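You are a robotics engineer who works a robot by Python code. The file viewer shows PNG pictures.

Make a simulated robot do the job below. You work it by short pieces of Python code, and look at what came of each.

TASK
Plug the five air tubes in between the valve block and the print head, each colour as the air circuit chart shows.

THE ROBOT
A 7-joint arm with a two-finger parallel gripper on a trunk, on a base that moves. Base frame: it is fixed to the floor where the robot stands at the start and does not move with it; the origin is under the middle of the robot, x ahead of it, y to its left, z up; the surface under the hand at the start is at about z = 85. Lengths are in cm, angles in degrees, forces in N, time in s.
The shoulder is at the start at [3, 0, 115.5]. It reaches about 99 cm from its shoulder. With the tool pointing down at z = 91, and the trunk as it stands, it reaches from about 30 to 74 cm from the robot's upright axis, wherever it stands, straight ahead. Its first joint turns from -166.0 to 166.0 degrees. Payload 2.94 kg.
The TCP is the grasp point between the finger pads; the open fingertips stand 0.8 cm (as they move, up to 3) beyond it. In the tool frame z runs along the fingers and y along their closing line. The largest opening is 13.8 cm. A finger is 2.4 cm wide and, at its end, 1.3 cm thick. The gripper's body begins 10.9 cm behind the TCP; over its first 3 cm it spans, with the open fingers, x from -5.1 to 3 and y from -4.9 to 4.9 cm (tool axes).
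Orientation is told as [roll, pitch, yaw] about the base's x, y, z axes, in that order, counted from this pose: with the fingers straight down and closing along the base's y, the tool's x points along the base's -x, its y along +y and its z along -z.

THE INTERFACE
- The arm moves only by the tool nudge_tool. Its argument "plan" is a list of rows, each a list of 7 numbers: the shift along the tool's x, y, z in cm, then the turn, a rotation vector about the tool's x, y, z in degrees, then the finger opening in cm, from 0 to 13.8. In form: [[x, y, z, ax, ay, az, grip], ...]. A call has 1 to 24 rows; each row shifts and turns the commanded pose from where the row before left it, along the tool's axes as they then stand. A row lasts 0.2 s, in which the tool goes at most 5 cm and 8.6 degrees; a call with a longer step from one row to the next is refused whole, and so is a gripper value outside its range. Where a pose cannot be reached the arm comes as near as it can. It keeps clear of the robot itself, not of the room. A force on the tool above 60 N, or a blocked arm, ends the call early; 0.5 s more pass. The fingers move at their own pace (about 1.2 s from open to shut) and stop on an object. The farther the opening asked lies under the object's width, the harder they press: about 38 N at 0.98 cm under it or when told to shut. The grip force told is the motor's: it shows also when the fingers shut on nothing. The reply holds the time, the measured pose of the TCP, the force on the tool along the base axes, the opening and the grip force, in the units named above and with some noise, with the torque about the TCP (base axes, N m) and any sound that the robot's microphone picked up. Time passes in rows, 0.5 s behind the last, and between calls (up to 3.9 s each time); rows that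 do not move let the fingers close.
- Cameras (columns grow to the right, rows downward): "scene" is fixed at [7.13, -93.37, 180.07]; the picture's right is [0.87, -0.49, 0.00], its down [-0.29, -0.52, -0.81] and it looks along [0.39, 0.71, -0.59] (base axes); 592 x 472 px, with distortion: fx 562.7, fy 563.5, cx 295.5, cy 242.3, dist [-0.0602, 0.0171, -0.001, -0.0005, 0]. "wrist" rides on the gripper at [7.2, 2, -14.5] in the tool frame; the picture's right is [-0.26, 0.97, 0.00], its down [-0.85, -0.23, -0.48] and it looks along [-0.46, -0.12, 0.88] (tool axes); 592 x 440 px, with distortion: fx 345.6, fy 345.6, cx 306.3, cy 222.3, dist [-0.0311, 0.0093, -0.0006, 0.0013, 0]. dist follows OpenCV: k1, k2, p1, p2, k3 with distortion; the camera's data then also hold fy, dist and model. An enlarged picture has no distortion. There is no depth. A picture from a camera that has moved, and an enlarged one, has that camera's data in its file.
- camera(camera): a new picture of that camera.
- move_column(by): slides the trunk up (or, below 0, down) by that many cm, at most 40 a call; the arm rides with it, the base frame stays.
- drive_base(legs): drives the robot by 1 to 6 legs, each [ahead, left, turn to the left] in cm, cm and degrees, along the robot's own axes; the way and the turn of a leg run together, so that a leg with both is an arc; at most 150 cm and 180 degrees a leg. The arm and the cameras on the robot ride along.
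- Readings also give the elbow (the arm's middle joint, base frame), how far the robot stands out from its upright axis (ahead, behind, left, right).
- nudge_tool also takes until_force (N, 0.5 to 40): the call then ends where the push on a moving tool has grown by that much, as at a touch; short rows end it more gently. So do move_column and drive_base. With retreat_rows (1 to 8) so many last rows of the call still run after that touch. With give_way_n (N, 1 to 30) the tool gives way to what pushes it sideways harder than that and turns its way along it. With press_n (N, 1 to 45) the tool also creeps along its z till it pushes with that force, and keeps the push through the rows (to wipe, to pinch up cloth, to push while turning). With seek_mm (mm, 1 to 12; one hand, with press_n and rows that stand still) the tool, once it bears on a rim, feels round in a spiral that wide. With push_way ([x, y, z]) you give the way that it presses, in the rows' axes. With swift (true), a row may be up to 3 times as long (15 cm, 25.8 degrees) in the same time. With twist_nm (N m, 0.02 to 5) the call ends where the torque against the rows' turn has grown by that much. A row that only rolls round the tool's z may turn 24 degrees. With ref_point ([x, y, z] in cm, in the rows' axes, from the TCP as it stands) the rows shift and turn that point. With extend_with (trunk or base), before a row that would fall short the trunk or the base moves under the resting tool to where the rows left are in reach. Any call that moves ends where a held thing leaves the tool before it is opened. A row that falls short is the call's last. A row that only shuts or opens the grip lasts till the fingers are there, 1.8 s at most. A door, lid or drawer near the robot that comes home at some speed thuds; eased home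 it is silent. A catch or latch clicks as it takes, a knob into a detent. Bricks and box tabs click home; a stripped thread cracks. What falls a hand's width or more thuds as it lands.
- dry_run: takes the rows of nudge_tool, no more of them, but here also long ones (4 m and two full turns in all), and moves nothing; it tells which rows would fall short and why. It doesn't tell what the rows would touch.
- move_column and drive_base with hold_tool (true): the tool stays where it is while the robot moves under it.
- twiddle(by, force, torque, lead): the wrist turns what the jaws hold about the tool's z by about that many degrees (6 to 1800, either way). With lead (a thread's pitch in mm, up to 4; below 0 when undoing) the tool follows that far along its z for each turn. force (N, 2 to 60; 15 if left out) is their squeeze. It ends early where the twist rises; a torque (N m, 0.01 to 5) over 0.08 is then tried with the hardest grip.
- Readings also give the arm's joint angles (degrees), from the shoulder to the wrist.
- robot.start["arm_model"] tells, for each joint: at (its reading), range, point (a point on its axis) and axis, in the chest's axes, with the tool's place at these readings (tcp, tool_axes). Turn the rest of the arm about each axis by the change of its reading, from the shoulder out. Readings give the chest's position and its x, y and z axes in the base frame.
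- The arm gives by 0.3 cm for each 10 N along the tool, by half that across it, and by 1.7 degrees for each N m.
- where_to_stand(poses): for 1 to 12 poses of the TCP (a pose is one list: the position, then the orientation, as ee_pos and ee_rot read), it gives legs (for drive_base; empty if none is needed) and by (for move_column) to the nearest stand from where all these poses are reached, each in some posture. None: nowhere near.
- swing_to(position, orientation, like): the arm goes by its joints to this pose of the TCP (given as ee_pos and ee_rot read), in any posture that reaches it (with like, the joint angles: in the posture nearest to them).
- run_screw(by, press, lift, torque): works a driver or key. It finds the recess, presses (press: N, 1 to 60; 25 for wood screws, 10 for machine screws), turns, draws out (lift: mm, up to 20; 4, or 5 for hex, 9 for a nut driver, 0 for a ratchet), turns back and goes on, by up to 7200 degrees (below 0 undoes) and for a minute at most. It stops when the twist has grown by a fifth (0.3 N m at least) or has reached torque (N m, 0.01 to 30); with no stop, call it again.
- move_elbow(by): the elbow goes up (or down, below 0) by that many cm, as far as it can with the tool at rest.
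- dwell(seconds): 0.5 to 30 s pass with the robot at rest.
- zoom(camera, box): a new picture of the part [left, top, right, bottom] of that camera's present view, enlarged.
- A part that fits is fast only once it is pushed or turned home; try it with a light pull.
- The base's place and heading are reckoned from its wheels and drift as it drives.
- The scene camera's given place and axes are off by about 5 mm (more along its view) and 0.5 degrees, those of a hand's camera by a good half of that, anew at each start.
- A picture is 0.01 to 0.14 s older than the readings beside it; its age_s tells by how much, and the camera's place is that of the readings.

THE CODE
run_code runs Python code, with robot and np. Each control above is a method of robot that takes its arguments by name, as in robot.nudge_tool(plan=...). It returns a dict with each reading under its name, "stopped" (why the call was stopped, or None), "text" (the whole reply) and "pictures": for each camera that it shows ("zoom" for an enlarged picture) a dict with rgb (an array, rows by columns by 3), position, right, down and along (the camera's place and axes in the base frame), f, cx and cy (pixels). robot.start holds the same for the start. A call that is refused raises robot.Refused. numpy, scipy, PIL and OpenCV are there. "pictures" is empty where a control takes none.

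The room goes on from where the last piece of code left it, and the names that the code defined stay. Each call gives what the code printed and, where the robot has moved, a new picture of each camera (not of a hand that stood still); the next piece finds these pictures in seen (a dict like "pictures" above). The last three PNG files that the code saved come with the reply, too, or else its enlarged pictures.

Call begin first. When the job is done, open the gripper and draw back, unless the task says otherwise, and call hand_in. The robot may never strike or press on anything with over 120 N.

Request:
begin()

```text
The code runs in /workdir/runs/start0.
time: 0.0
ee_pos: [29.07, 20.01, 130.33]
ee_rot: [0.0, 0.1, -0.1]
wrist_force: [-0.3, 0.8, 0.3]
torque: [0.0, 0.03, 0.01]
finger_gap: 13.79
gripper_force: 0.2
joint angles: [-49.8, -8.4, -10.4, 94.3, -1.5, 93.9, 39.4]
elbow: [2.18, -1.67, 151.92]
trunk travel left (down, up): [-37.5, 7.9]
robot x, y, heading: [-0.14, -0.22, -0.1]
stands out: [34.2, 28.3, 29.4, 28.3]
chest position: [-0.09, -0.0, 115.5]
chest axes: [[1.0, 0.0, 0.0], [0.0, 1.0, 0.0], [0.0, 0.0, 1.0]]
at 0 s; pictures: scene, wrist
```

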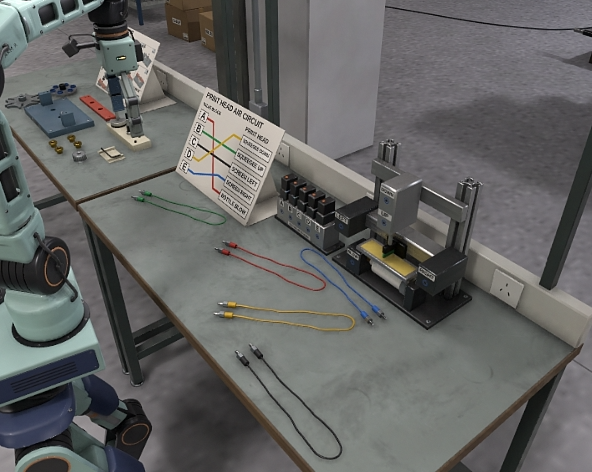

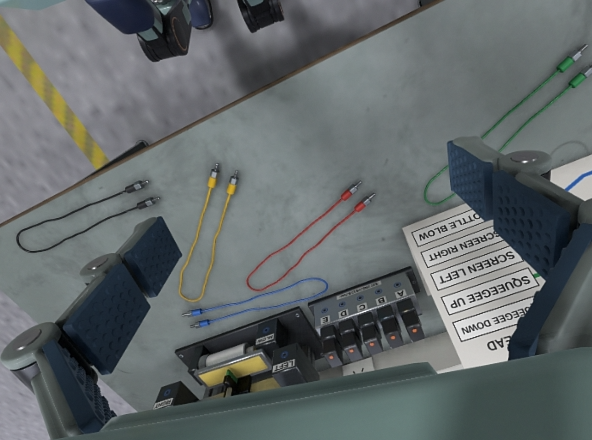

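```python
from PIL import Image
import cv2
print(robot.start.keys())
print(robot.start['arm_model'])
for k,v in robot.start['pictures'].items():
    print(k,{a:b for a,b in v.items() if a!='rgb'})
r=robot.zoom(camera='scene',box=[165,80,305,230])
r=robot.zoom(camera='scene',box=[265,160,365,260])
r=robot.zoom(camera='scene',box=[320,130,490,330])
print(r['text'])
```

```text
dict_keys(['stopped', 'text', 'time', 'ee_pos', 'ee_rot', 'wrist_force', 'torque', 'finger_gap', 'gripper_force', 'joint angles', 'elbow', 'trunk travel left (down, up)', 'robot x, y, heading', 'stands out', 'chest position', 'chest axes', 'pictures', 'arm_model'])
{'at': [-49.8, -8.35, -10.41, 94.29, -1.51, 93.93, 39.39], 'range': [[-164.0, 164.0], [-84.0, 118.0], [-147.0, 147.0], [2.0, 147.0], [-164.0, 164.0], [-115.0, 115.0], [-172.0, 172.0]], 'point': [[3.0, 0.0, -14.0], [3.0, 0.0, 0.0], [1.99, -1.2, 10.69], [2.24, -1.85, 36.11], [10.76, 5.02, 40.29], [29.1, 20.09, 41.92], [29.1, 20.09, 34.92]], 'axis': [[0.0, 0.0, -1.0], [-0.7638, 0.6455, 0.0], [-0.0938, -0.111, 0.9894], [-0.6359, 0.7713, 0.0262], [0.7709, 0.6332, 0.0686], [-0.6347, 0.7727, 0.0], [0.0, 0.0, -1.0]], 'slides': [False, False, False, False, False, False, False], 'tcp': [29.1, 20.09, 14.72], 'tool_axes': [[-1.0, -0.0002, 0.0], [-0.0002, 1.0, 0.0], [0.0, 0.0, -1.0]]}
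scene {'position': array([  7.13, -93.37, 180.07]), 'right': array([ 0.874, -0.486,  0.   ]), 'down': array([-0.2865, -0.5152, -0.8078]), 'along': array([ 0.3926,  0.706 , -0.5895]), 'f': 562.7, 'cx': 295.5, 'cy': 242.3, 'fy': 563.5, 'dist': array([-0.0602,  0.0171, -0.001 , -0.0005,  0.    ]), 'model': 'radial', 'age_s': 0.106}
wrist {'position': array([ 21.83,  22.14, 144.72]), 'right': array([2.623e-01, 9.650e-01, 6.000e-04]), 'down': array([ 0.849 , -0.231 ,  0.4753]), 'along': array([ 0.4589, -0.1242, -0.8798]), 'f': 345.6, 'cx': 306.3, 'cy': 222.3, 'fy': 345.6, 'dist': array([-0.0311,  0.0093, -0.0006,  0.0013,  0.    ]), 'model': 'radial', 'age_s': 0.04}
2.36 times; it has an f, cx and cy of its own
at 0 s; pictures: 002_zoom.png, 003_zoom.png, 004_zoom.png
```

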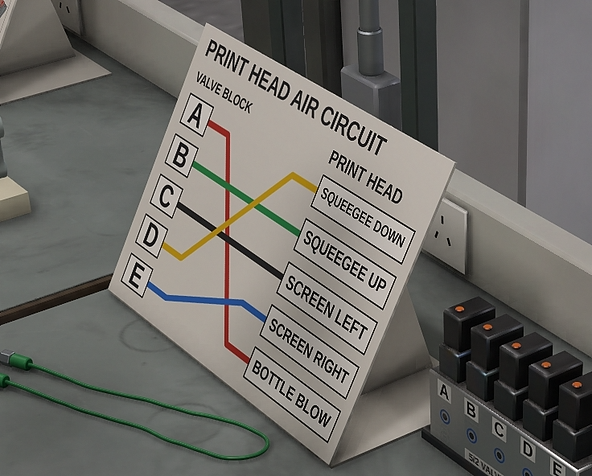

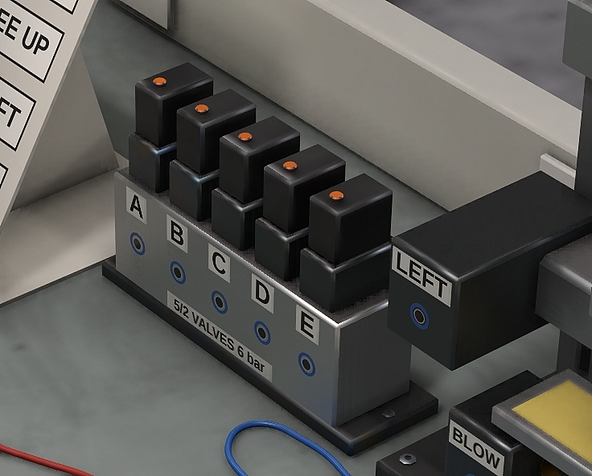

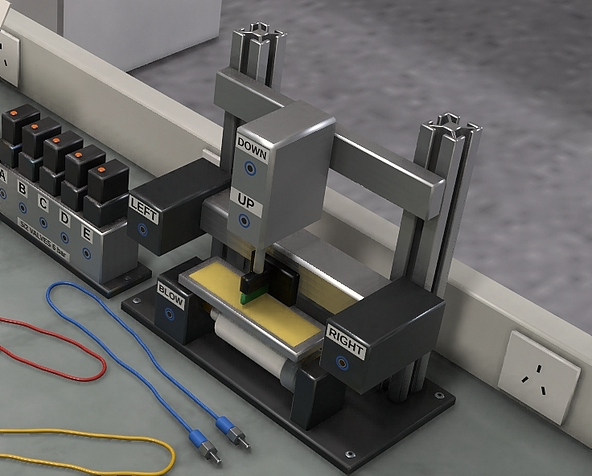

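```python
r=robot.zoom(camera='wrist',box=[190,150,260,210])
r=robot.zoom(camera='scene',box=[200,285,260,335])
r=robot.zoom(camera='wrist',box=[160,250,440,420])
print(r['pictures']['zoom'].keys())
print({a:b for a,b in r['pictures']['zoom'].items() if a!='rgb'})
```

```text
dict_keys(['position', 'right', 'down', 'along', 'f', 'cx', 'cy', 'age_s', 'rgb'])
{'position': array([ 21.83,  22.14, 144.72]), 'right': array([2.623e-01, 9.650e-01, 6.000e-04]), 'down': array([ 0.849 , -0.231 ,  0.4753]), 'along': array([ 0.4589, -0.1242, -0.8798]), 'f': 720.4, 'cx': 310.1, 'cy': -16.4, 'age_s': 0.04}
at 0 s; pictures: 005_zoom.png, 006_zoom.png, 007_zoom.png
```

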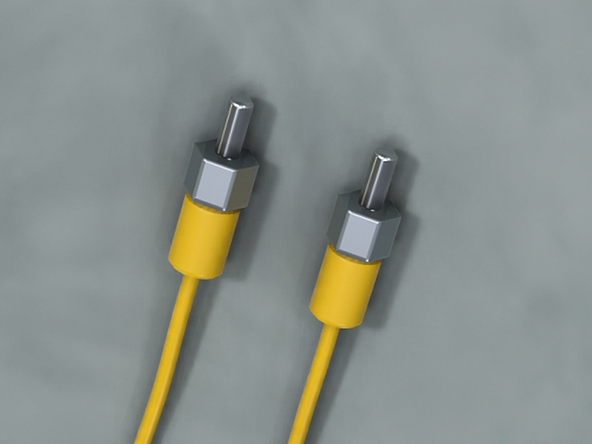

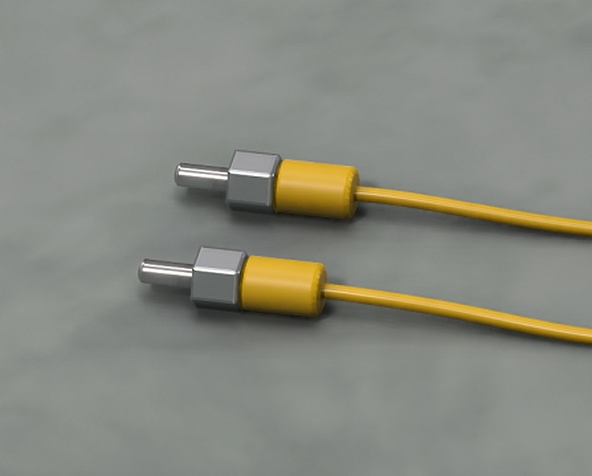

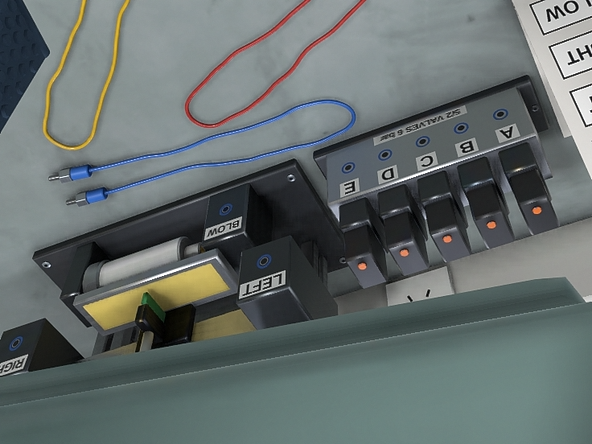

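```python
from scipy.spatial.transform import Rotation as Rot
np.set_printoptions(precision=2,suppress=True,linewidth=150)
def ray(c,u,v):
    fy=c.get('fy',c['f'])
    if 'dist' in c and c['dist'] is not None:
        K=np.array([[c['f'],0,c['cx']],[0,fy,c['cy']],[0,0,1]],float)
        x,y=cv2.undistortPoints(np.array([[[u,v]]],float),K,np.array(c['dist'],float))[0,0]
    else:
        x=(u-c['cx'])/c['f'];y=(v-c['cy'])/fy
    d=np.array(c['along'])+x*np.array(c['right'])+y*np.array(c['down'])
    return np.array(c['position'],float),d/np.linalg.norm(d)
def onz(c,u,v,z):
    o,d=ray(c,u,v);return o+d*(z-o[2])/d[2]
def onplane(c,u,v,p,n):
    o,d=ray(c,u,v);return o+d*np.dot(np.array(p)-o,n)/np.dot(d,n)
def tri(obs):
    A=np.zeros((3,3));b=np.zeros(3);rs=[]
    for c,u,v in obs:
        o,d=ray(c,u,v);M=np.eye(3)-np.outer(d,d);A+=M;b+=M@o;rs.append((o,M))
    p=np.linalg.solve(A,b)
    return p,np.array([np.linalg.norm(M@(p-o)) for o,M in rs])
def proj(c,p):
    q=np.array(p,float)-c['position'];x=q@c['right']/(q@c['along']);y=q@c['down']/(q@c['along'])
    if 'dist' in c and c['dist'] is not None:
        k1,k2,p1,p2,k3=c['dist'];r2=x*x+y*y;k=1+k1*r2+k2*r2*r2+k3*r2**3
        x,y=x*k+2*p1*x*y+p2*(r2+2*x*x),y*k+p1*(r2+2*y*y)+2*p2*x*y
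    return np.array([c['cx']+c['f']*x,c['cy']+c.get('fy',c['f'])*y])
zw=r['pictures']['zoom']
zs=robot.zoom(camera='scene',box=[265,160,365,260])['pictures']['zoom']
zs2=robot.zoom(camera='scene',box=[320,130,490,330])['pictures']['zoom']
for n,a,b in [('A',(501,114),(138,243)),('B',(461,128),(178,272)),('C',(423,141),(220,302)),('D',(385,155),(262,333)),('E',(348,168),(307,364)),('LEFT',(263,262),(419,316))]:
    print(n,*tri([(zw,*a),(zs,*b)]))
for n,a,b in [('BLOW',(225,209),(170,313)),('RIGHT',(16,343),(343,363))]:
    print(n,*tri([(zw,*a),(zs2,*b)]))
S0=robot.start['pictures']['scene'];W0=robot.start['pictures']['wrist']
for n,a,b in [('y1',(218,163),(219,304)),('y2',(237,170),(214,314)),('r1',(362,181),(222,242)),('k1',(149,181),(236,350))]:
    print(n,*tri([(W0,*a),(S0,*b)]))
```

```text
A [69.67 28.42 90.51] [0.96 0.96]
B [70.3  24.43 90.54] [0.92 0.92]
C [71.02 20.56 90.43] [0.92 0.92]
D [71.64 16.58 90.48] [0.84 0.84]
E [72.32 12.64 90.49] [0.84 0.84]
LEFT [73.84  3.73 98.7 ] [0.76 0.76]
BLOW [74.62 -1.13 90.29] [0.85 0.85]
RIGHT [ 78.6  -23.79  98.49] [0.65 0.65]
y1 [37.88  2.56 88.81] [1.73 1.73]
y2 [38.94  4.38 84.91] [0.31 0.31]
r1 [48.24 25.68 88.2 ] [2.1 2.1]
k1 [ 37.05 -11.18  87.05] [0.66 0.66]
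at 0 s; pictures: 008_zoom.png, 009_zoom.png
```

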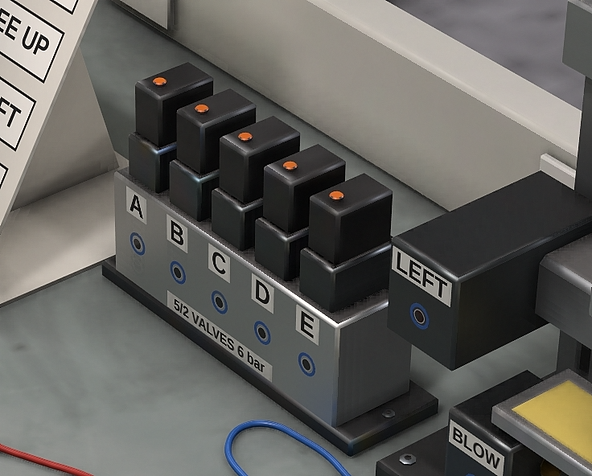

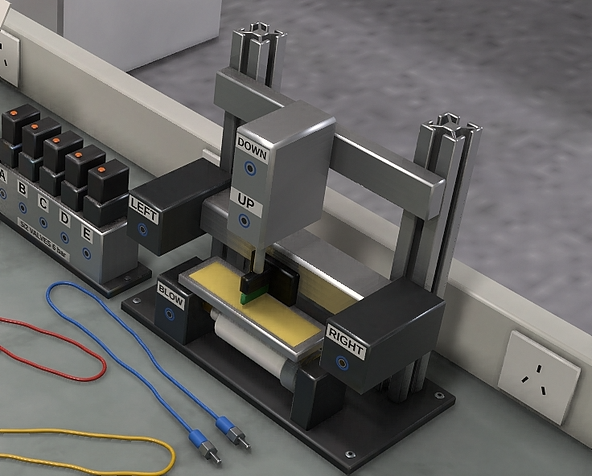

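```python
R0=np.diag([-1.,1,-1])
def RM(rpy): return Rot.from_euler('xyz',rpy,degrees=True).as_matrix()@R0
def RPY(R): return Rot.from_matrix(R@R0.T).as_euler('xyz',degrees=True)
def ori(yaw,tilt): return RM([0,-tilt,yaw])
last=robot.start
G=13.8
def upd(r):
    global last
    if 'ee_pos' in r: last=r
    return r
def cur(): return np.array(last['ee_pos'],float),RM(last['ee_rot'])
def rows_between(p0,Ra,p1,Rb,g,step=4.0,ang=7.5):
    rv=Rot.from_matrix(Ra.T@Rb).as_rotvec()
    n=max(1,int(np.ceil(max(np.linalg.norm(p1-p0)/step,np.degrees(np.linalg.norm(rv))/ang))))
    rows=[];R=Ra.copy();dR=Rot.from_rotvec(rv/n).as_matrix()
    for i in range(n):
        rows.append([float(x) for x in list(R.T@(p1-p0)/n)+list(np.degrees(rv/n))+[g]]);R=R@dR
    return rows
def show(r=None):
    r=r or last
    print('t',r.get('time'),'pos',np.array(r['ee_pos']),'rot',np.array(r['ee_rot']),'F',np.array(r['wrist_force']),'gap',r['finger_gap'],'gf',r['gripper_force'],'J',np.array(r['joint angles']),'stop',r['stopped'])
def goto(p,R=None,g=None,step=4.0,ang=7.5,quiet=False,**kw):
    global G
    if g is not None: G=g
    p0,Ra=cur()
    if R is None: R=Ra
    rows=rows_between(p0,Ra,np.array(p,float),R,G,step,ang)
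    for i in range(0,len(rows),24):
        r=upd(robot.nudge_tool(plan=rows[i:i+24],**kw))
        if r['stopped']: break
    if not quiet: show(r)
    return r
def dry(p,R,frm=None):
    p0,Ra=cur()
    rv=np.degrees(Rot.from_matrix(Ra.T@R).as_rotvec())
    return robot.dry_run(plan=[[float(x) for x in list(Ra.T@(np.array(p)-p0))+list(rv)+[G]]])['text']
r=robot.camera(camera='wrist');print(r.keys(),r['text'])
print(dry([50,10,115],ori(9.5,20)))
r=goto([50,10,115],ori(9.5,20))
print(r['text'])
```

```text
dict_keys(['stopped', 'text', 'taken', 'pictures']) taken
every row is in reach
t 1.9 pos [ 50.12  10.06 114.92] rot [  0.  -19.8   9.6] F [-0.4  0.1  0.6] gap 13.79 gf 0.2 J [-36.2   3.5 -24.4 110.1   0.7  47.    2.2] stop None
time: 1.9
ee_pos: [50.12, 10.06, 114.92]
ee_rot: [0.0, -19.8, 9.6]
wrist_force: [-0.4, 0.1, 0.6]
torque: [-0.01, 0.0, -0.03]
finger_gap: 13.79
gripper_force: 0.2
joint angles: [-36.2, 3.5, -24.4, 110.1, 0.7, 47.0, 2.2]
elbow: [8.13, 1.83, 151.23]
joints allow a turn about the tool's z of: [170.0, -170.0]
trunk travel left (down, up): [-37.5, 7.9]
robot x, y, heading: [-0.14, -0.22, -0.1]
stands out: [52.8, 28.3, 28.3, 28.3]
chest position: [-0.11, 0.01, 115.5]
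chest axes: [[1.0, 0.0, 0.0002], [0.0, 1.0, -0.0001], [-0.0002, 0.0001, 1.0]]
at 2 s; pictures: scene, wrist
```

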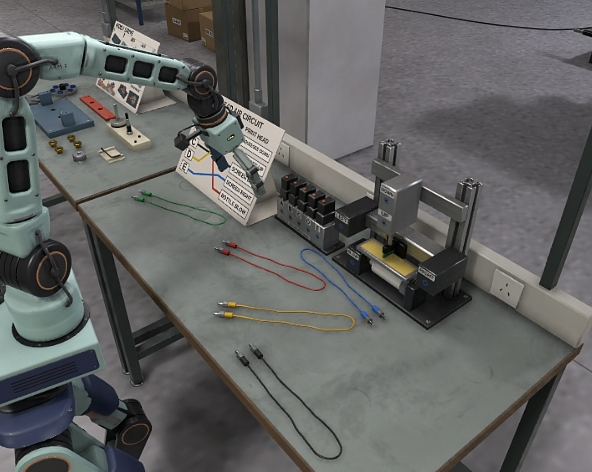

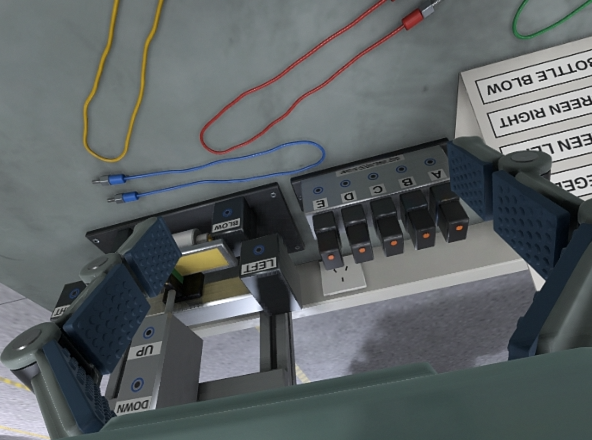

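```python
for n,uv in dict(chartL=(176,171),chartR=(244,225),edge1=(78,207),edge2=(308,470),blk=(325,254)).items(): print(n,onz(S0,*uv,85))
nrm=np.array([np.cos(np.radians(9.5)),np.sin(np.radians(9.5)),0]);lat=np.array([-nrm[1],nrm[0],0]);up=np.array([0,0,1.])
W=seen['wrist']
ports={}
for n,uv in dict(A=(429,161),B=(401,169),C=(373,176),D=(345,183),E=(317,190),BLOW=(227,212),LEFT=(259,249),UP=(149,332),DOWN=(137,385)).items():
    ports[n]=onplane(W,*uv,73.4*nrm,nrm);print(n,ports[n],ports[n]@lat)
ports['RIGHT']=np.array([78.6,-23.79,98.49])
def wcam(): return robot.camera(camera='wrist')['pictures']['wrist']
def zoomat(c,p,half,cam='wrist'):
    u,v=proj(c,p);H,Wd=c['rgb'].shape[:2]
    hw=half*Wd/H
    l=min(max(0,u-hw),Wd-2*hw);t=min(max(0,v-half),H-2*half)
    return robot.zoom(camera=cam,box=[int(l),int(t),int(l+2*hw),int(t+2*half)])['pictures']['zoom']
z=zoomat(W,ports['C'],37)
z2=zoomat(W,ports['UP'],37)
Image.fromarray(np.vstack([z['rgb'][:430,:590],z2['rgb'][:430,:590]])).save('a.png')
```

```text
chartL [54.52 77.42 85.  ]
chartR [61.24 35.64 85.  ]
edge1 [19.49 70.42 85.  ]
edge2 [ 37.66 -43.27  85.  ]
blk [74.95 11.66 85.  ]
A [69.71 28.15 89.02] 16.259829731426088
B [70.37 24.2  89.24] 12.254162206427639
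C [71.03 20.25 89.25] 8.248259098919453
D [71.7  16.23 89.26] 4.170818931210844
E [72.39 12.13 89.28] 0.014597775626323702
BLOW [74.7  -1.68 89.19] -13.985778314787103
LEFT [73.85  3.39 97.68] -8.846091505478839
UP [ 76.18 -10.53 106.57] -22.963693567631886
DOWN [ 76.19 -10.58 112.73] -23.00587445097118
at 2 s; pictures: a.png
```

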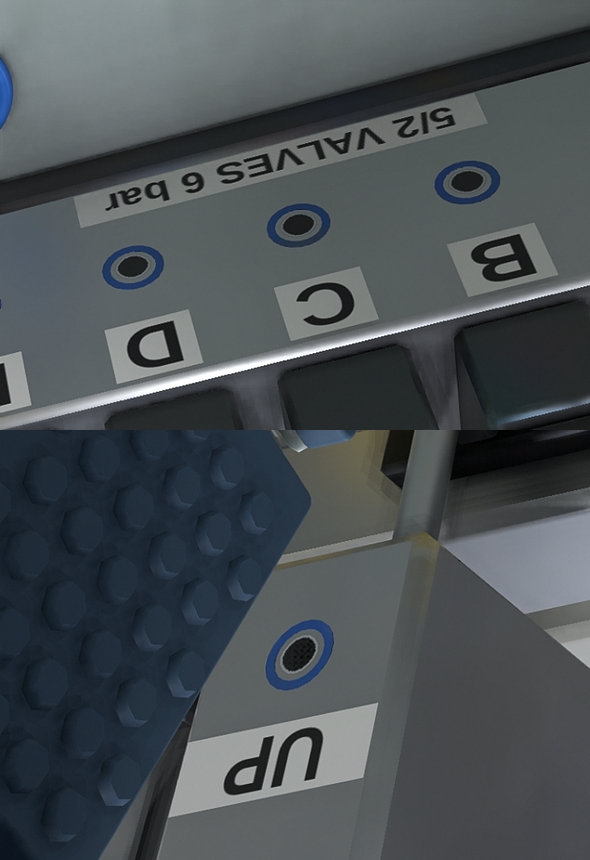

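```python
def rings(z):
    im=cv2.GaussianBlur(z['rgb'].astype(np.float32),(0,0),1.0)
    b=(im[...,2]-im[...,0])/(im[...,2]+im[...,0]+10)
    m=(b>0.27).astype(np.uint8)
    cs,h=cv2.findContours(m,cv2.RETR_CCOMP,cv2.CHAIN_APPROX_NONE)
    out=[]
    for i,c in enumerate(cs):
        if h[0][i][3]!=-1 or h[0][i][2]==-1 or len(c)<40: continue
        (cx,cy),(a,bb),an=cv2.fitEllipse(c)
        pts=c[:,0,:].astype(float)-[cx,cy];t=np.radians(an)
        q=pts@np.array([[np.cos(t),-np.sin(t)],[np.sin(t),np.cos(t)]])
        e=np.sqrt((q[:,0]/(a/2))**2+(q[:,1]/(bb/2))**2)
        j=h[0][i][2];ar=0
        while j!=-1: ar=max(ar,cv2.contourArea(cs[j]));j=h[0][j][0]
        if e.std()<0.035 and ar>0.2*cv2.contourArea(c): out.append((cx,cy,a,bb,e.std()))
    return out
print(rings(z),rings(z2))
OBS=[]
def observe(names=None,half=37):
    c=wcam();p,R=cur();got={}
    for n in names or ports:
        if n in got: continue
        if (ports[n]-c['position'])@c['along']<3: continue
        u,v=proj(c,ports[n])
        if not(10<u<582 and 10<v<430): continue
        z=zoomat(c,ports[n],half)
        for rg in rings(z):
            P=onplane(z,rg[0],rg[1],ports[n],nrm)
            k=min(ports,key=lambda k:np.linalg.norm(ports[k]-P))
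            if np.linalg.norm(ports[k]-P)<1.9 and k not in got:
                got[k]=1;OBS.append(dict(n=k,cam={a:b for a,b in z.items() if a!='rgb'},uv=rg[:2],ax=rg[2:4],p=p,R=R,t=last['time']))
    return list(got)
print(observe())
for p,rpy in [([55,12,103],[0,-35,9.5]),([55,5,103],[0,-35,40]),([56,15,104],[0,-30,-25]),([56,0,112],[20,-45,0])]:
    print(dry(p,RM(rpy)))
    goto(p,RM(rpy));upd(robot.dwell(seconds=0.5));print(observe())
Image.fromarray(wcam()['rgb']).save('a.png')
```

```text
[(132.64686584472656, 267.1125183105469, 40.8242073059082, 60.7920036315918, np.float64(0.011423273698311334)), (466.7820129394531, 182.12049865722656, 40.80960464477539, 64.03456115722656, np.float64(0.012914464593680407))] [(299.1434020996094, 224.4891815185547, 51.54062271118164, 80.67244720458984, np.float64(0.0084794439274894))]
['B', 'D', 'E', 'BLOW', 'LEFT', 'UP', 'DOWN', 'RIGHT']
every row is in reach
t 3.2 pos [ 55.04  12.17 103.34] rot [ -0.2 -35.1   9.8] F [ 0.7  0.1 -0.4] gap 13.79 gf 0.3 J [-29.9  15.  -16.9 124.4  11.1   6.3  -5.6] stop None
['B', 'D', 'E', 'BLOW', 'LEFT']
every row is in reach
t 5.5 pos [ 54.98   5.09 102.9 ] rot [  0.  -35.4  39.8] F [-0.3 -0.1  0.7] gap 13.79 gf 0.0 J [ 41.   21.9  39.2 120.1  33.6  20.7 -76.2] stop None
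['B', 'D', 'E', 'BLOW', 'LEFT']
every row is in reach
t 8.2 pos [ 56.03  14.86 103.94] rot [ -0.2 -30.1 -25.1] F [ 0.5 -0.3 -0.3] gap 13.79 gf 0.0 J [-61.2  28.3 -42.9 107.9  -7.8  30.9  56.3] stop None
['B', 'D', 'E', 'BLOW', 'LEFT', 'UP', 'RIGHT']
every row is in reach
t 10.9 pos [ 56.05   0.11 112.09] rot [ 20.  -45.2   0. ] F [0.2 1.  0.6] gap 13.79 gf 0.0 J [ 25.6   7.   11.4 124.7  74.7  29.8 -85.2] stop None
['B', 'D', 'E', 'BLOW', 'LEFT', 'UP', 'DOWN', 'RIGHT']
at 11 s; pictures: scene, wrist, a.png
```

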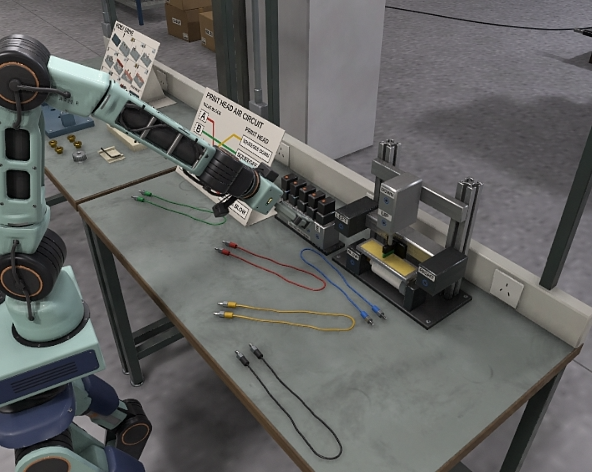

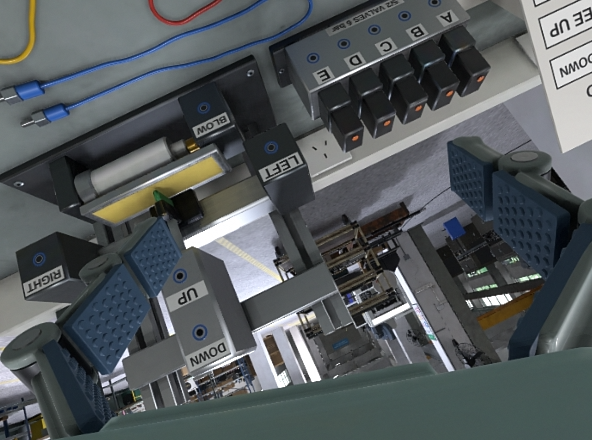

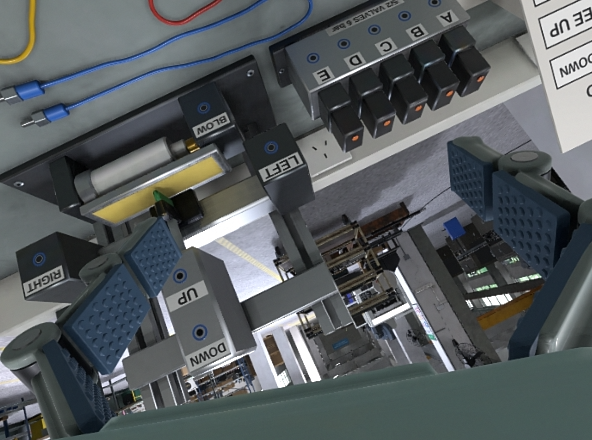

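```python
def rings(z):
    im=cv2.GaussianBlur(z['rgb'].astype(np.float32),(0,0),1.2)
    b=(im[...,2]-im[...,0])/(im[...,2]+im[...,0]+10)
    out=[]
    for th in (0.27,0.22,0.18,0.33,0.14):
        m=(b>th).astype(np.uint8)
        cs,h=cv2.findContours(m,cv2.RETR_CCOMP,cv2.CHAIN_APPROX_NONE)
        for i,c in enumerate(cs):
            if h[0][i][3]!=-1 or h[0][i][2]==-1 or len(c)<60: continue
            (cx,cy),(a,bb),an=cv2.fitEllipse(c)
            if min(a,bb)<12: continue
            pts=c[:,0,:].astype(float)-[cx,cy];t=np.radians(an)
            q=pts@np.array([[np.cos(t),-np.sin(t)],[np.sin(t),np.cos(t)]])
            e=np.sqrt((q[:,0]/(a/2))**2+(q[:,1]/(bb/2))**2)
            j=h[0][i][2];ar=0
            while j!=-1: ar=max(ar,cv2.contourArea(cs[j]));j=h[0][j][0]
            if e.std()<0.03 and ar>0.2*cv2.contourArea(c) and all(np.hypot(o[0]-cx,o[1]-cy)>15 for o in out): out.append((cx,cy,a,bb,e.std()))
    return out
print(rings(z))
print(observe())
for p,rpy in [([62,-12,116],[0,-25,9.5]),([60,-5,112],[-15,-20,30]),([62,0,102],[0,-20,9.5]),([62,18,97],[0,-20,9.5]),([58,14,100],[15,-15,-15]),([56,14,104],[-12,-10,35]),([50,10,115],[0,-20,9.5])]:
    t=dry(p,RM(rpy))
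    if 'every row' not in t: print(t);continue
    goto(p,RM(rpy));upd(robot.dwell(seconds=0.5));print(observe())
Image.fromarray(wcam()['rgb']).save('a.png')
```

```text
[(132.62689208984375, 267.101318359375, 40.8058967590332, 60.61066818237305, np.float64(0.0107428227331107)), (466.7220153808594, 182.16058349609375, 40.49105453491211, 63.8466911315918, np.float64(0.012267459305840788)), (297.8378601074219, 224.34423828125, 39.95962142944336, 63.23677062988281, np.float64(0.016129419758456838))]
['B', 'C', 'E', 'D', 'BLOW', 'LEFT', 'UP', 'DOWN', 'RIGHT']
t 13.3 pos [ 61.94 -12.04 116.02] rot [ -0.2 -24.5   9.6] F [-0.1 -0.2  0.2] gap 13.79 gf 0.1 J [ 11.6  19.8  -5.9  88.2  16.2  50.7 -34.3] stop None
['D', 'C', 'E', 'BLOW', 'LEFT', 'UP', 'DOWN', 'RIGHT']
t 14.9 pos [ 60.12  -5.14 111.96] rot [-15.2 -20.7  30.3] F [-0.2 -1.   0.4] gap 13.79 gf 0.1 J [  0.   15.5  -5.2 101.3   0.4  37.9 -32.4] stop None
['B', 'BLOW', 'LEFT', 'UP', 'DOWN', 'RIGHT']
t 17.1 pos [ 61.72   0.04 102.02] rot [ -0.3 -19.5   9.6] F [ 0.5  0.1 -0.5] gap 13.79 gf 0.0 J [ -1.4  27.7  -4.   99.1   9.5  34.5 -18.2] stop None
['B', 'E', 'BLOW', 'LEFT']
t 19.2 pos [62.16 17.93 97.12] rot [  0.  -20.4   9.2] F [ 0.7  0.2 -0.8] gap 13.79 gf 0.0 J [-24.5  35.7  -8.6  95.2   3.9  29.4   6. ] stop None
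['A', 'B', 'C', 'D', 'E']
t 21.0 pos [ 58.03  14.08 100.12] rot [ 15.2 -14.8 -15. ] F [ 0.9 -0.8 -0.6] gap 13.79 gf 0.0 J [-13.9  26.6  -3.9 105.2  18.6  29.8   9.1] stop None
['B', 'D', 'C', 'E', 'BLOW', 'LEFT']
t 23.3 pos [ 56.    13.95 103.94] rot [-12.1 -10.2  34.7] F [0.3 0.3 0.4] gap 13.79 gf 0.1 J [-23.7  24.2  -5.8 100.3  -9.5  43.   -8.7] stop None
['B', 'A', 'D', 'C', 'E', 'BLOW']
t 25.0 pos [ 50.05   9.92 115.08] rot [  0.  -19.8   9.6] F [0.3 1.  0.5] gap 13.79 gf 0.1 J [-20.3   3.1  -8.2 110.2  -0.6  46.9   2.9] stop None
['B', 'A', 'D', 'C', 'E', 'BLOW', 'LEFT', 'UP', 'DOWN', 'RIGHT']
at 25 s; pictures: scene, wrist, a.png
```

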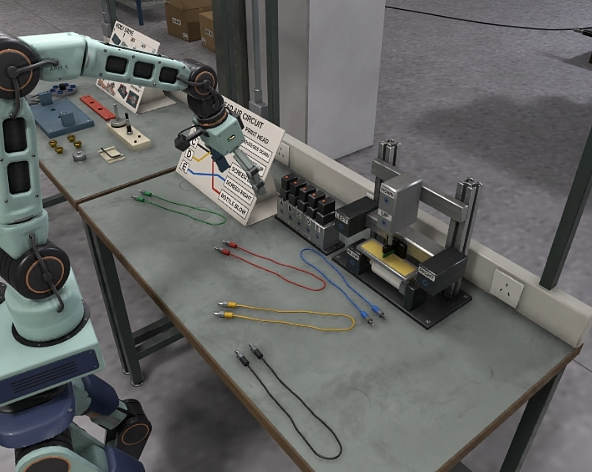

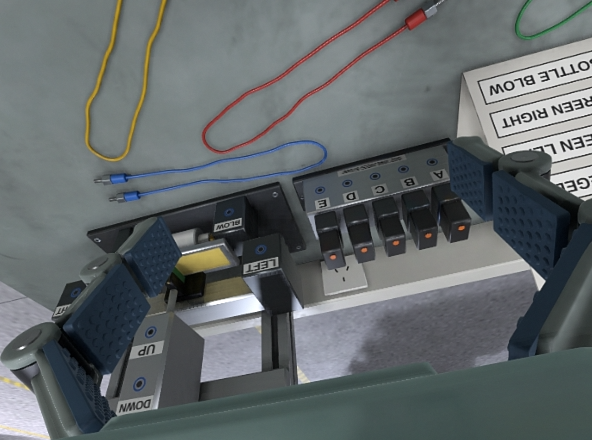

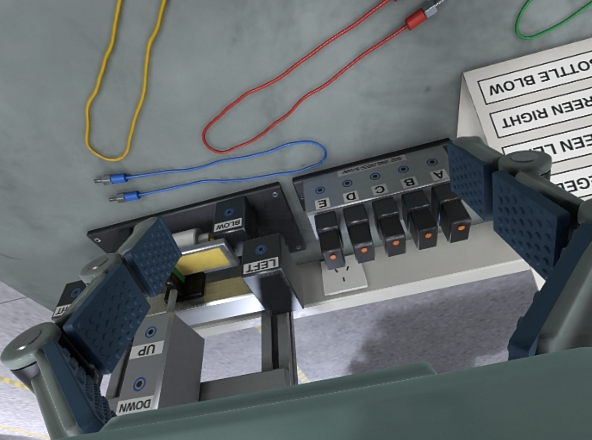

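```python
from scipy.optimize import least_squares
names=list(ports)
def fix(c,x):
    B=np.array([c['right'],c['down'],c['along']]).T
    U,_,Vt=np.linalg.svd(B);B=U@Vt
    B2=B@Rot.from_rotvec(np.radians(x[3:6])).as_matrix()
    d=dict(c);d['position']=np.array(c['position'])+B@x[:3];d['right'],d['down'],d['along']=B2.T
    return d
def res(x):
    o=[]
    for ob in OBS:
        c=fix(ob['cam'],x[:6]);P=x[6+3*names.index(ob['n']):][:3]
        dist=(P-c['position'])@c['along']
        o+=list((proj(c,P)-ob['uv'])/c['f']*dist)
    return np.array(o+list(x[:3]*0.05/0.3)+list(x[3:6]*0.05/0.3))
x0=np.r_[np.zeros(6),np.concatenate([ports[n] for n in names])]
s=least_squares(res,x0,loss='soft_l1',f_scale=0.1)
print(s.x[:6],res(s.x)[:-6].std())
for i,n in enumerate(names):
    P=s.x[6+3*i:][:3];print(n,P,'n',round(P@nrm,2),'lat',round(P@lat,2))
rr=res(s.x)[:-6].reshape(-1,2)
for t in sorted(set(o['t'] for o in OBS)):
    k=[i for i,o in enumerate(OBS) if o['t']==t];print(t,len(k),rr[k].mean(0),rr[k].std(0))
for ob in OBS[::10]:
    c=ob['cam'];print(ob['R'].T@(c['position']-ob['p']),np.round(ob['R'].T@c['along'],4).tolist())
```

```text
[0.09 0.4  0.29 0.09 0.09 0.34] 0.07492889729733046
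A [68.56 27.56 90.81] n 72.17 lat 15.87
B [70.47 24.3  89.59] n 73.51 lat 12.33
C [70.99 20.29 89.63] n 73.37 lat 8.3
D [71.75 16.37 89.6 ] n 73.47 lat 4.31
E [72.42 12.43 89.59] n 73.48 lat 0.3
BLOW [74.7  -1.37 89.41] n 73.45 lat -13.68
LEFT [73.87  3.54 97.92] n 73.44 lat -8.71
UP [ 76.09 -10.22 106.67] n 73.36 lat -22.64
DOWN [ 76.   -10.22 112.65] n 73.28 lat -22.62
RIGHT [ 78.4  -23.94  98.  ] n 73.37 lat -36.55
1.9 8 [ 0.03 -0.2 ] [0.03 0.02]
3.8 5 [0.02 0.02] [0.   0.01]
6.0 5 [0.11 0.03] [0.01 0.01]
8.7 7 [-0.03  0.  ] [0.01 0.02]
11.4 17 [-0.02 -0.02] [0.01 0.04]
13.8 8 [0.03 0.1 ] [0.02 0.04]
15.4 6 [-0.08 -0.11] [0.06 0.02]
17.6 4 [ 0.01 -0.01] [0.   0.01]
19.7 5 [-0.03 -0.03] [0.02 0.02]
21.5 6 [ 0.03 -0.01] [0.03 0.03]
23.8 6 [-0.05  0.02] [0.05 0.02]
25.5 10 [0.02 0.13] [0.02 0.04]
[  7.31   2.12 -14.64] [-0.4617, -0.127, 0.8779]
[  7.21   1.95 -14.36] [-0.4618, -0.1255, 0.8781]
[  7.33   2.1  -14.58] [-0.4612, -0.1255, 0.8784]
[  7.09   1.88 -14.45] [-0.4576, -0.1244, 0.8804]
[  7.09   1.88 -14.45] [-0.4576, -0.1244, 0.8804]
[  7.06   2.16 -14.73] [-0.4576, -0.1252, 0.8803]
[  7.18   1.96 -14.57] [-0.4589, -0.1232, 0.8799]
[  7.26   1.92 -14.37] [-0.4625, -0.1245, 0.8779]
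[  7.28   1.94 -14.53] [-0.4593, -0.1255, 0.8793]
at 25 s; pictures: none, as the robot has not moved
```

```python
XC=s.x[:6].copy()
for i,n in enumerate(names): ports[n]=s.x[6+3*i:][:3].copy()
ports['A']=2*ports['B']-ports['C'];ports['A']=ports['B']+(ports['B']-ports['E'])/3
c=fix(seen['wrist'],XC)
for uv in [(94,180),(125,178),(108,200),(139,196)]: print(onz(c,*uv,85.7))
R=ori(-80,20);p=[62,-12,100]
print(dry(p,R))
goto([54,-8,112],R,g=2.2)
goto(p,R);upd(robot.dwell(seconds=0.5))
c=wcam()
z=zoomat(c,[65.5,-14,85.7],45)
z2=zoomat(S0,[63,-13,98],60,'scene')
```

```text
[ 68.31 -19.84  85.7 ]
[ 68.66 -15.41  85.7 ]
[ 72.34 -19.83  85.7 ]
[ 72.34 -14.97  85.7 ]
every row is in reach
t 28.3 pos [ 54.    -8.09 111.88] rot [  0.3 -20.1 -80.4] F [-1.2  0.6  0.3] gap 2.19 gf 0.0 J [-20.2  21.9 -24.4  92.6 -12.1  63.3  83.3] stop None
t 29.5 pos [ 62.07 -11.81 100.04] rot [ -0.2 -20.1 -79.9] F [-0.9 -0.2 -0.1] gap 2.19 gf 0.1 J [-11.3  42.  -21.7  81.   -6.3  54.2  78.8] stop None
at 30 s; pictures: scene, wrist, 161_zoom.png, 162_zoom.png
```

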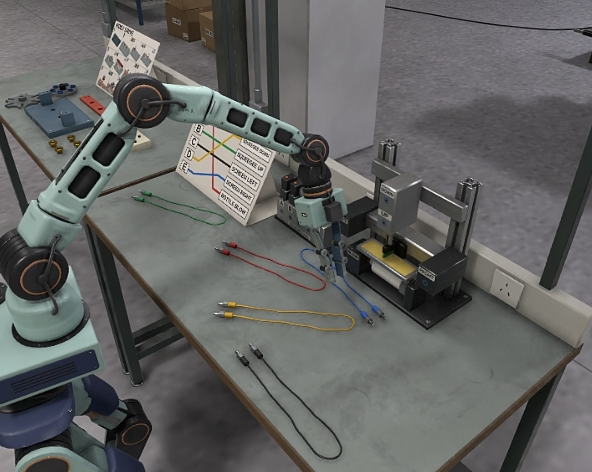

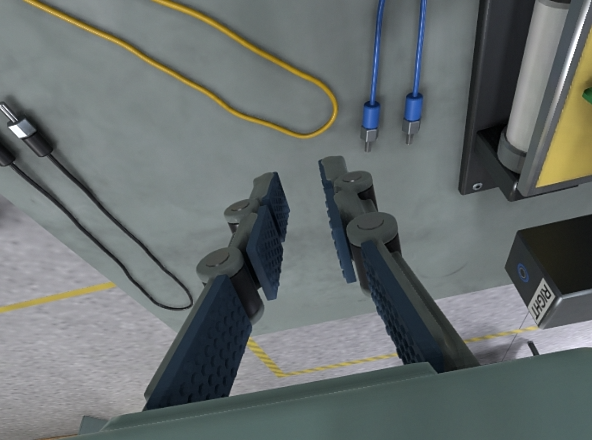

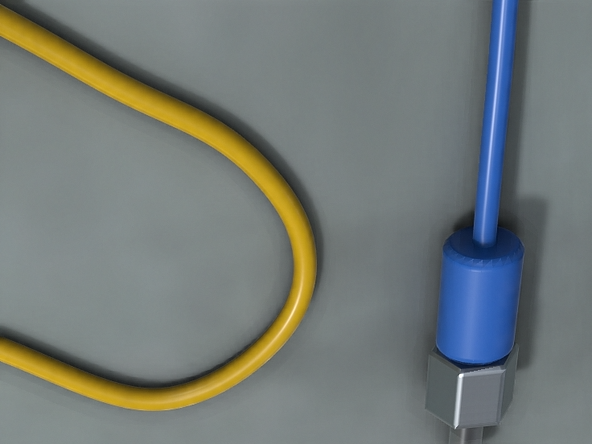

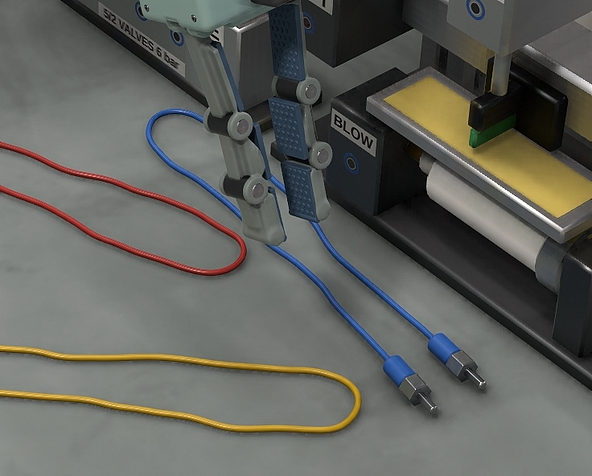

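```python
zb=robot.zoom(camera='wrist',box=[340,85,440,160])['pictures']['zoom']
zf=robot.zoom(camera='wrist',box=[215,140,385,270])['pictures']['zoom']
zs=robot.zoom(camera='scene',box=[300,225,375,285])['pictures']['zoom']
```

```text
at 30 s; pictures: 164_zoom.png, 165_zoom.png, 166_zoom.png
```

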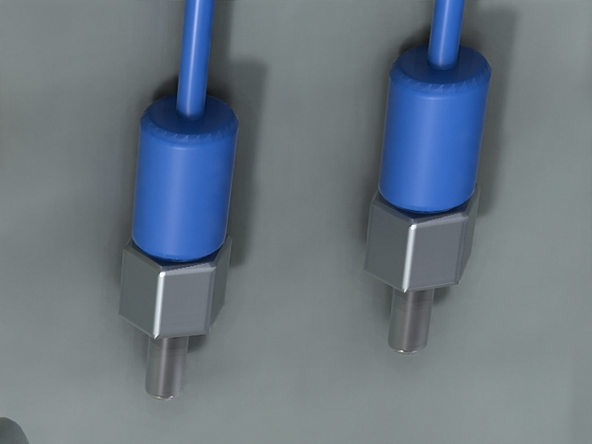

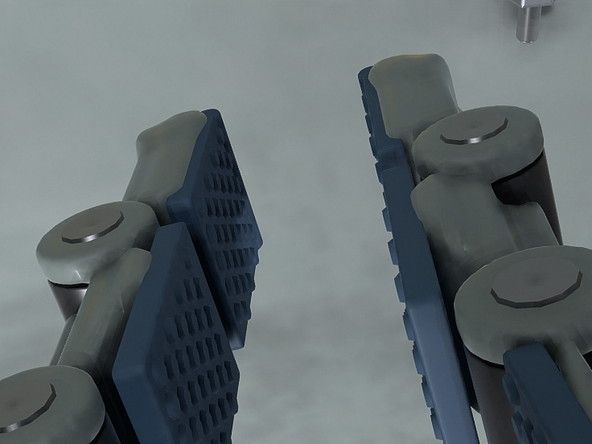

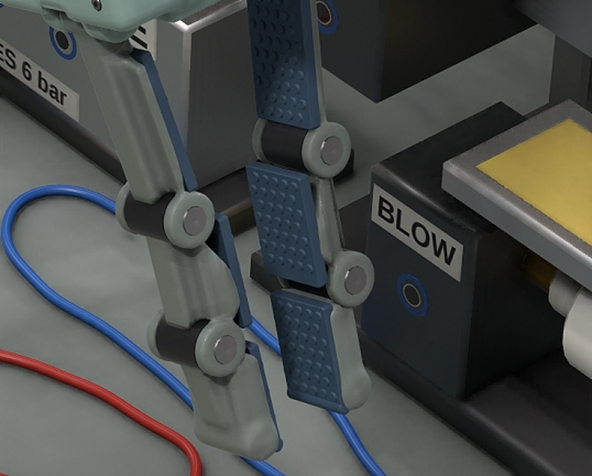

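```python
# mean camera-in-tool
ts=sorted(set(o['t'] for o in OBS));ob1=[next(o for o in OBS if o['t']==t) for t in ts]
cp=np.array([7.2,2,-14.5])
Bs=[o['R'].T@np.array([o['cam']['right'],o['cam']['down'],o['cam']['along']]).T for o in ob1]
Bt=Rot.from_matrix(np.array(Bs)).mean().as_matrix();print(np.round(Bt.T,4).tolist(),np.mean([o['R'].T@(o['cam']['position']-o['p']) for o in ob1],0))
def intool(c,x=None):
    d=dict(c);d['position']=cp.copy();d['right'],d['down'],d['along']=Bt.T
    return fix(d,XC if x is None else x)
for X in (XC,np.zeros(6)):
    ct=intool(zf,X);print('cam',ct['position'])
    for n,uv,y in [('Lnear tip',(217,110),-1.1),('Lfar tip',(262,243),-1.1),('Lnear root',(192,193),-1.1),('Lfar root',(243,349),-1.1)]:
        print(n,onplane(ct,*uv,[0,y,0],[0,1,0]),onplane(ct,*uv,[1.2 if 'near' in n else -1.2,0,0],[1,0,0]))
    for n,uv in [('R tip',(360,70)),('R root',(380,163)),('Lpin',(93,224)),('Rpin',(473,125))]:
        print(n,onplane(ct,*uv,[1.2,0,0],[1,0,0]))
cb=fix(zb,XC)
for a,b in [((191,114),(164,388)),((443,66),(406,341))]:
    A=onz(cb,*a,85.7);B=onz(cb,*b,85.7);print(A,B,np.linalg.norm(A-B),np.degrees(np.arctan2(*(B-A)[1::-1])))
    d=(A-cb['position'])@cb['along'];print('cm/px',d/cb['f'],'sleeve',98*d/cb['f'],'stem',38*(B-cb['position'])@cb['along']/cb['f'])
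print(onz(cb,181,235,85.7),onz(cb,175,305,85.7))
```

```text
[[-0.2622, 0.965, 0.0003], [-0.8485, -0.2304, -0.4765], [-0.4597, -0.1252, 0.8792]] [  7.21   1.98 -14.5 ]
cam [  6.7    1.96 -14.43]
Lnear tip [ 1.14 -1.1   2.47] [ 1.2  -1.07  2.28]
Lfar tip [-1.22 -1.1   2.51] [-1.2  -1.09  2.47]
Lnear root [ 1.34 -1.1  -1.03] [ 1.2  -1.18 -0.69]
Lfar root [-0.86 -1.1  -1.3 ] [-1.2  -1.24 -0.7 ]
R tip [1.2  1.15 2.36]
R root [ 1.2   1.26 -1.27]
Lpin [ 1.2  -2.49 -0.87]
Rpin [ 1.2   2.46 -0.84]
cam [  7.2   2.  -14.5]
Lnear tip [ 1.62 -1.1   2.36] [ 1.2  -1.34  3.64]
Lfar tip [-0.76 -1.1   2.46] [-1.2  -1.27  3.4 ]
Lnear root [ 1.8  -1.1  -1.07] [ 1.2  -1.44  0.41]
Lfar root [-0.43 -1.1  -1.29] [-1.2  -1.41  0.04]
R tip [1.2  1.07 3.77]
R root [ 1.2   1.21 -0.18]
Lpin [ 1.2  -2.86  0.2 ]
Rpin [1.2  2.52 0.32]
[ 68.81 -15.25  85.7 ] [ 68.71 -19.89  85.7 ] 4.6450805744363795 -91.2570581214661
cm/px 0.013945043160615275 sleeve 1.366614229740297 stem 0.5946680819428188
[ 72.32 -14.97  85.7 ] [ 72.48 -19.55  85.7 ] 4.5784136560242334 -87.91237261894179
cm/px 0.013861296140874169 sleeve 1.3584070218056685 stem 0.590581347794532
[ 68.8  -17.17  85.7 ] [ 68.79 -18.37  85.7 ]
at 30 s; pictures: none, as the robot has not moved
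```

```python
# scene camera correction from known ports
zsA=robot.zoom(camera='scene',box=[265,160,365,260])['pictures']['zoom']
sobs=[(zsA,dict(A=(138,243),B=(178,272),C=(220,302),D=(262,333),E=(307,364),LEFT=(419,316))),(zs2,dict(BLOW=(170,313),RIGHT=(343,363),UP=(245,220),DOWN=(250,168)))]
def res2(x):
    o=[]
    for z,d in sobs:
        c=fix(z,x)
        for n,uv in d.items(): o+=list((proj(c,ports[n])-uv)/c['f']*140)
    return np.array(o+list(x[:3]*0.1/0.5)+list(x[3:]*0.1/0.5))
s2=least_squares(res2,np.zeros(6));XS=s2.x;print(XS,res2(XS)[:-6].reshape(-1,2).T)
c=fix(seen['wrist'],XC)
for uv,zz in [((460,192),86),((481,2),86),((338,110),85.2),((523,195),95),((572,2),95)]:
    P=onz(c,*uv,zz);print(P,P@nrm,P@lat)
P,e=tri([(c,521,197),(fix(zs2,XS),295,353)]);print('tray corner',P,P@nrm,P@lat,e)
zg=robot.zoom(camera='scene',box=[255,125,395,285])['pictures']['zoom']
print(dry(ports['RIGHT']-2.6*nrm+[0,0,2.1],ori(9.5,20)))
print(dry(ports['DOWN']-2.6*nrm+[0,0,2.1],ori(9.5,20)))
print(dry(ports['A']-2.6*nrm+[0,0,2.1],ori(9.5,20)))
```

```text
[-0.38  0.15  0.52 -0.5   0.01 -0.1 ] [[-0.01  0.02 -0.07  0.06  0.04  0.09  0.03 -0.05 -0.06 -0.03]
 [-0.02 -0.02 -0.   -0.03  0.01 -0.01  0.12 -0.09  0.03  0.01]]
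[ 78.91 -26.49  86.  ] 73.46005882971095 -39.14655940065057
[75.7  -8.39 86.  ] 73.28000953952667 -20.76882936415115
[ 66.05 -15.73  85.2 ] 62.54743011337886 -26.411985779701357
[ 77.72 -18.23  95.  ] 73.64512457435197 -30.806632117528558
[75.07 -5.9  95.  ] 73.06109366366839 -18.212371797068933
tray corner [ 77.58 -18.27  95.18] 73.50391043277811 -30.826470927592933 [0.08 0.08]
every row is in reach
every row is in reach
every row is in reach
at 30 s; pictures: scene, wrist, 167_zoom.png, 168_zoom.png
```

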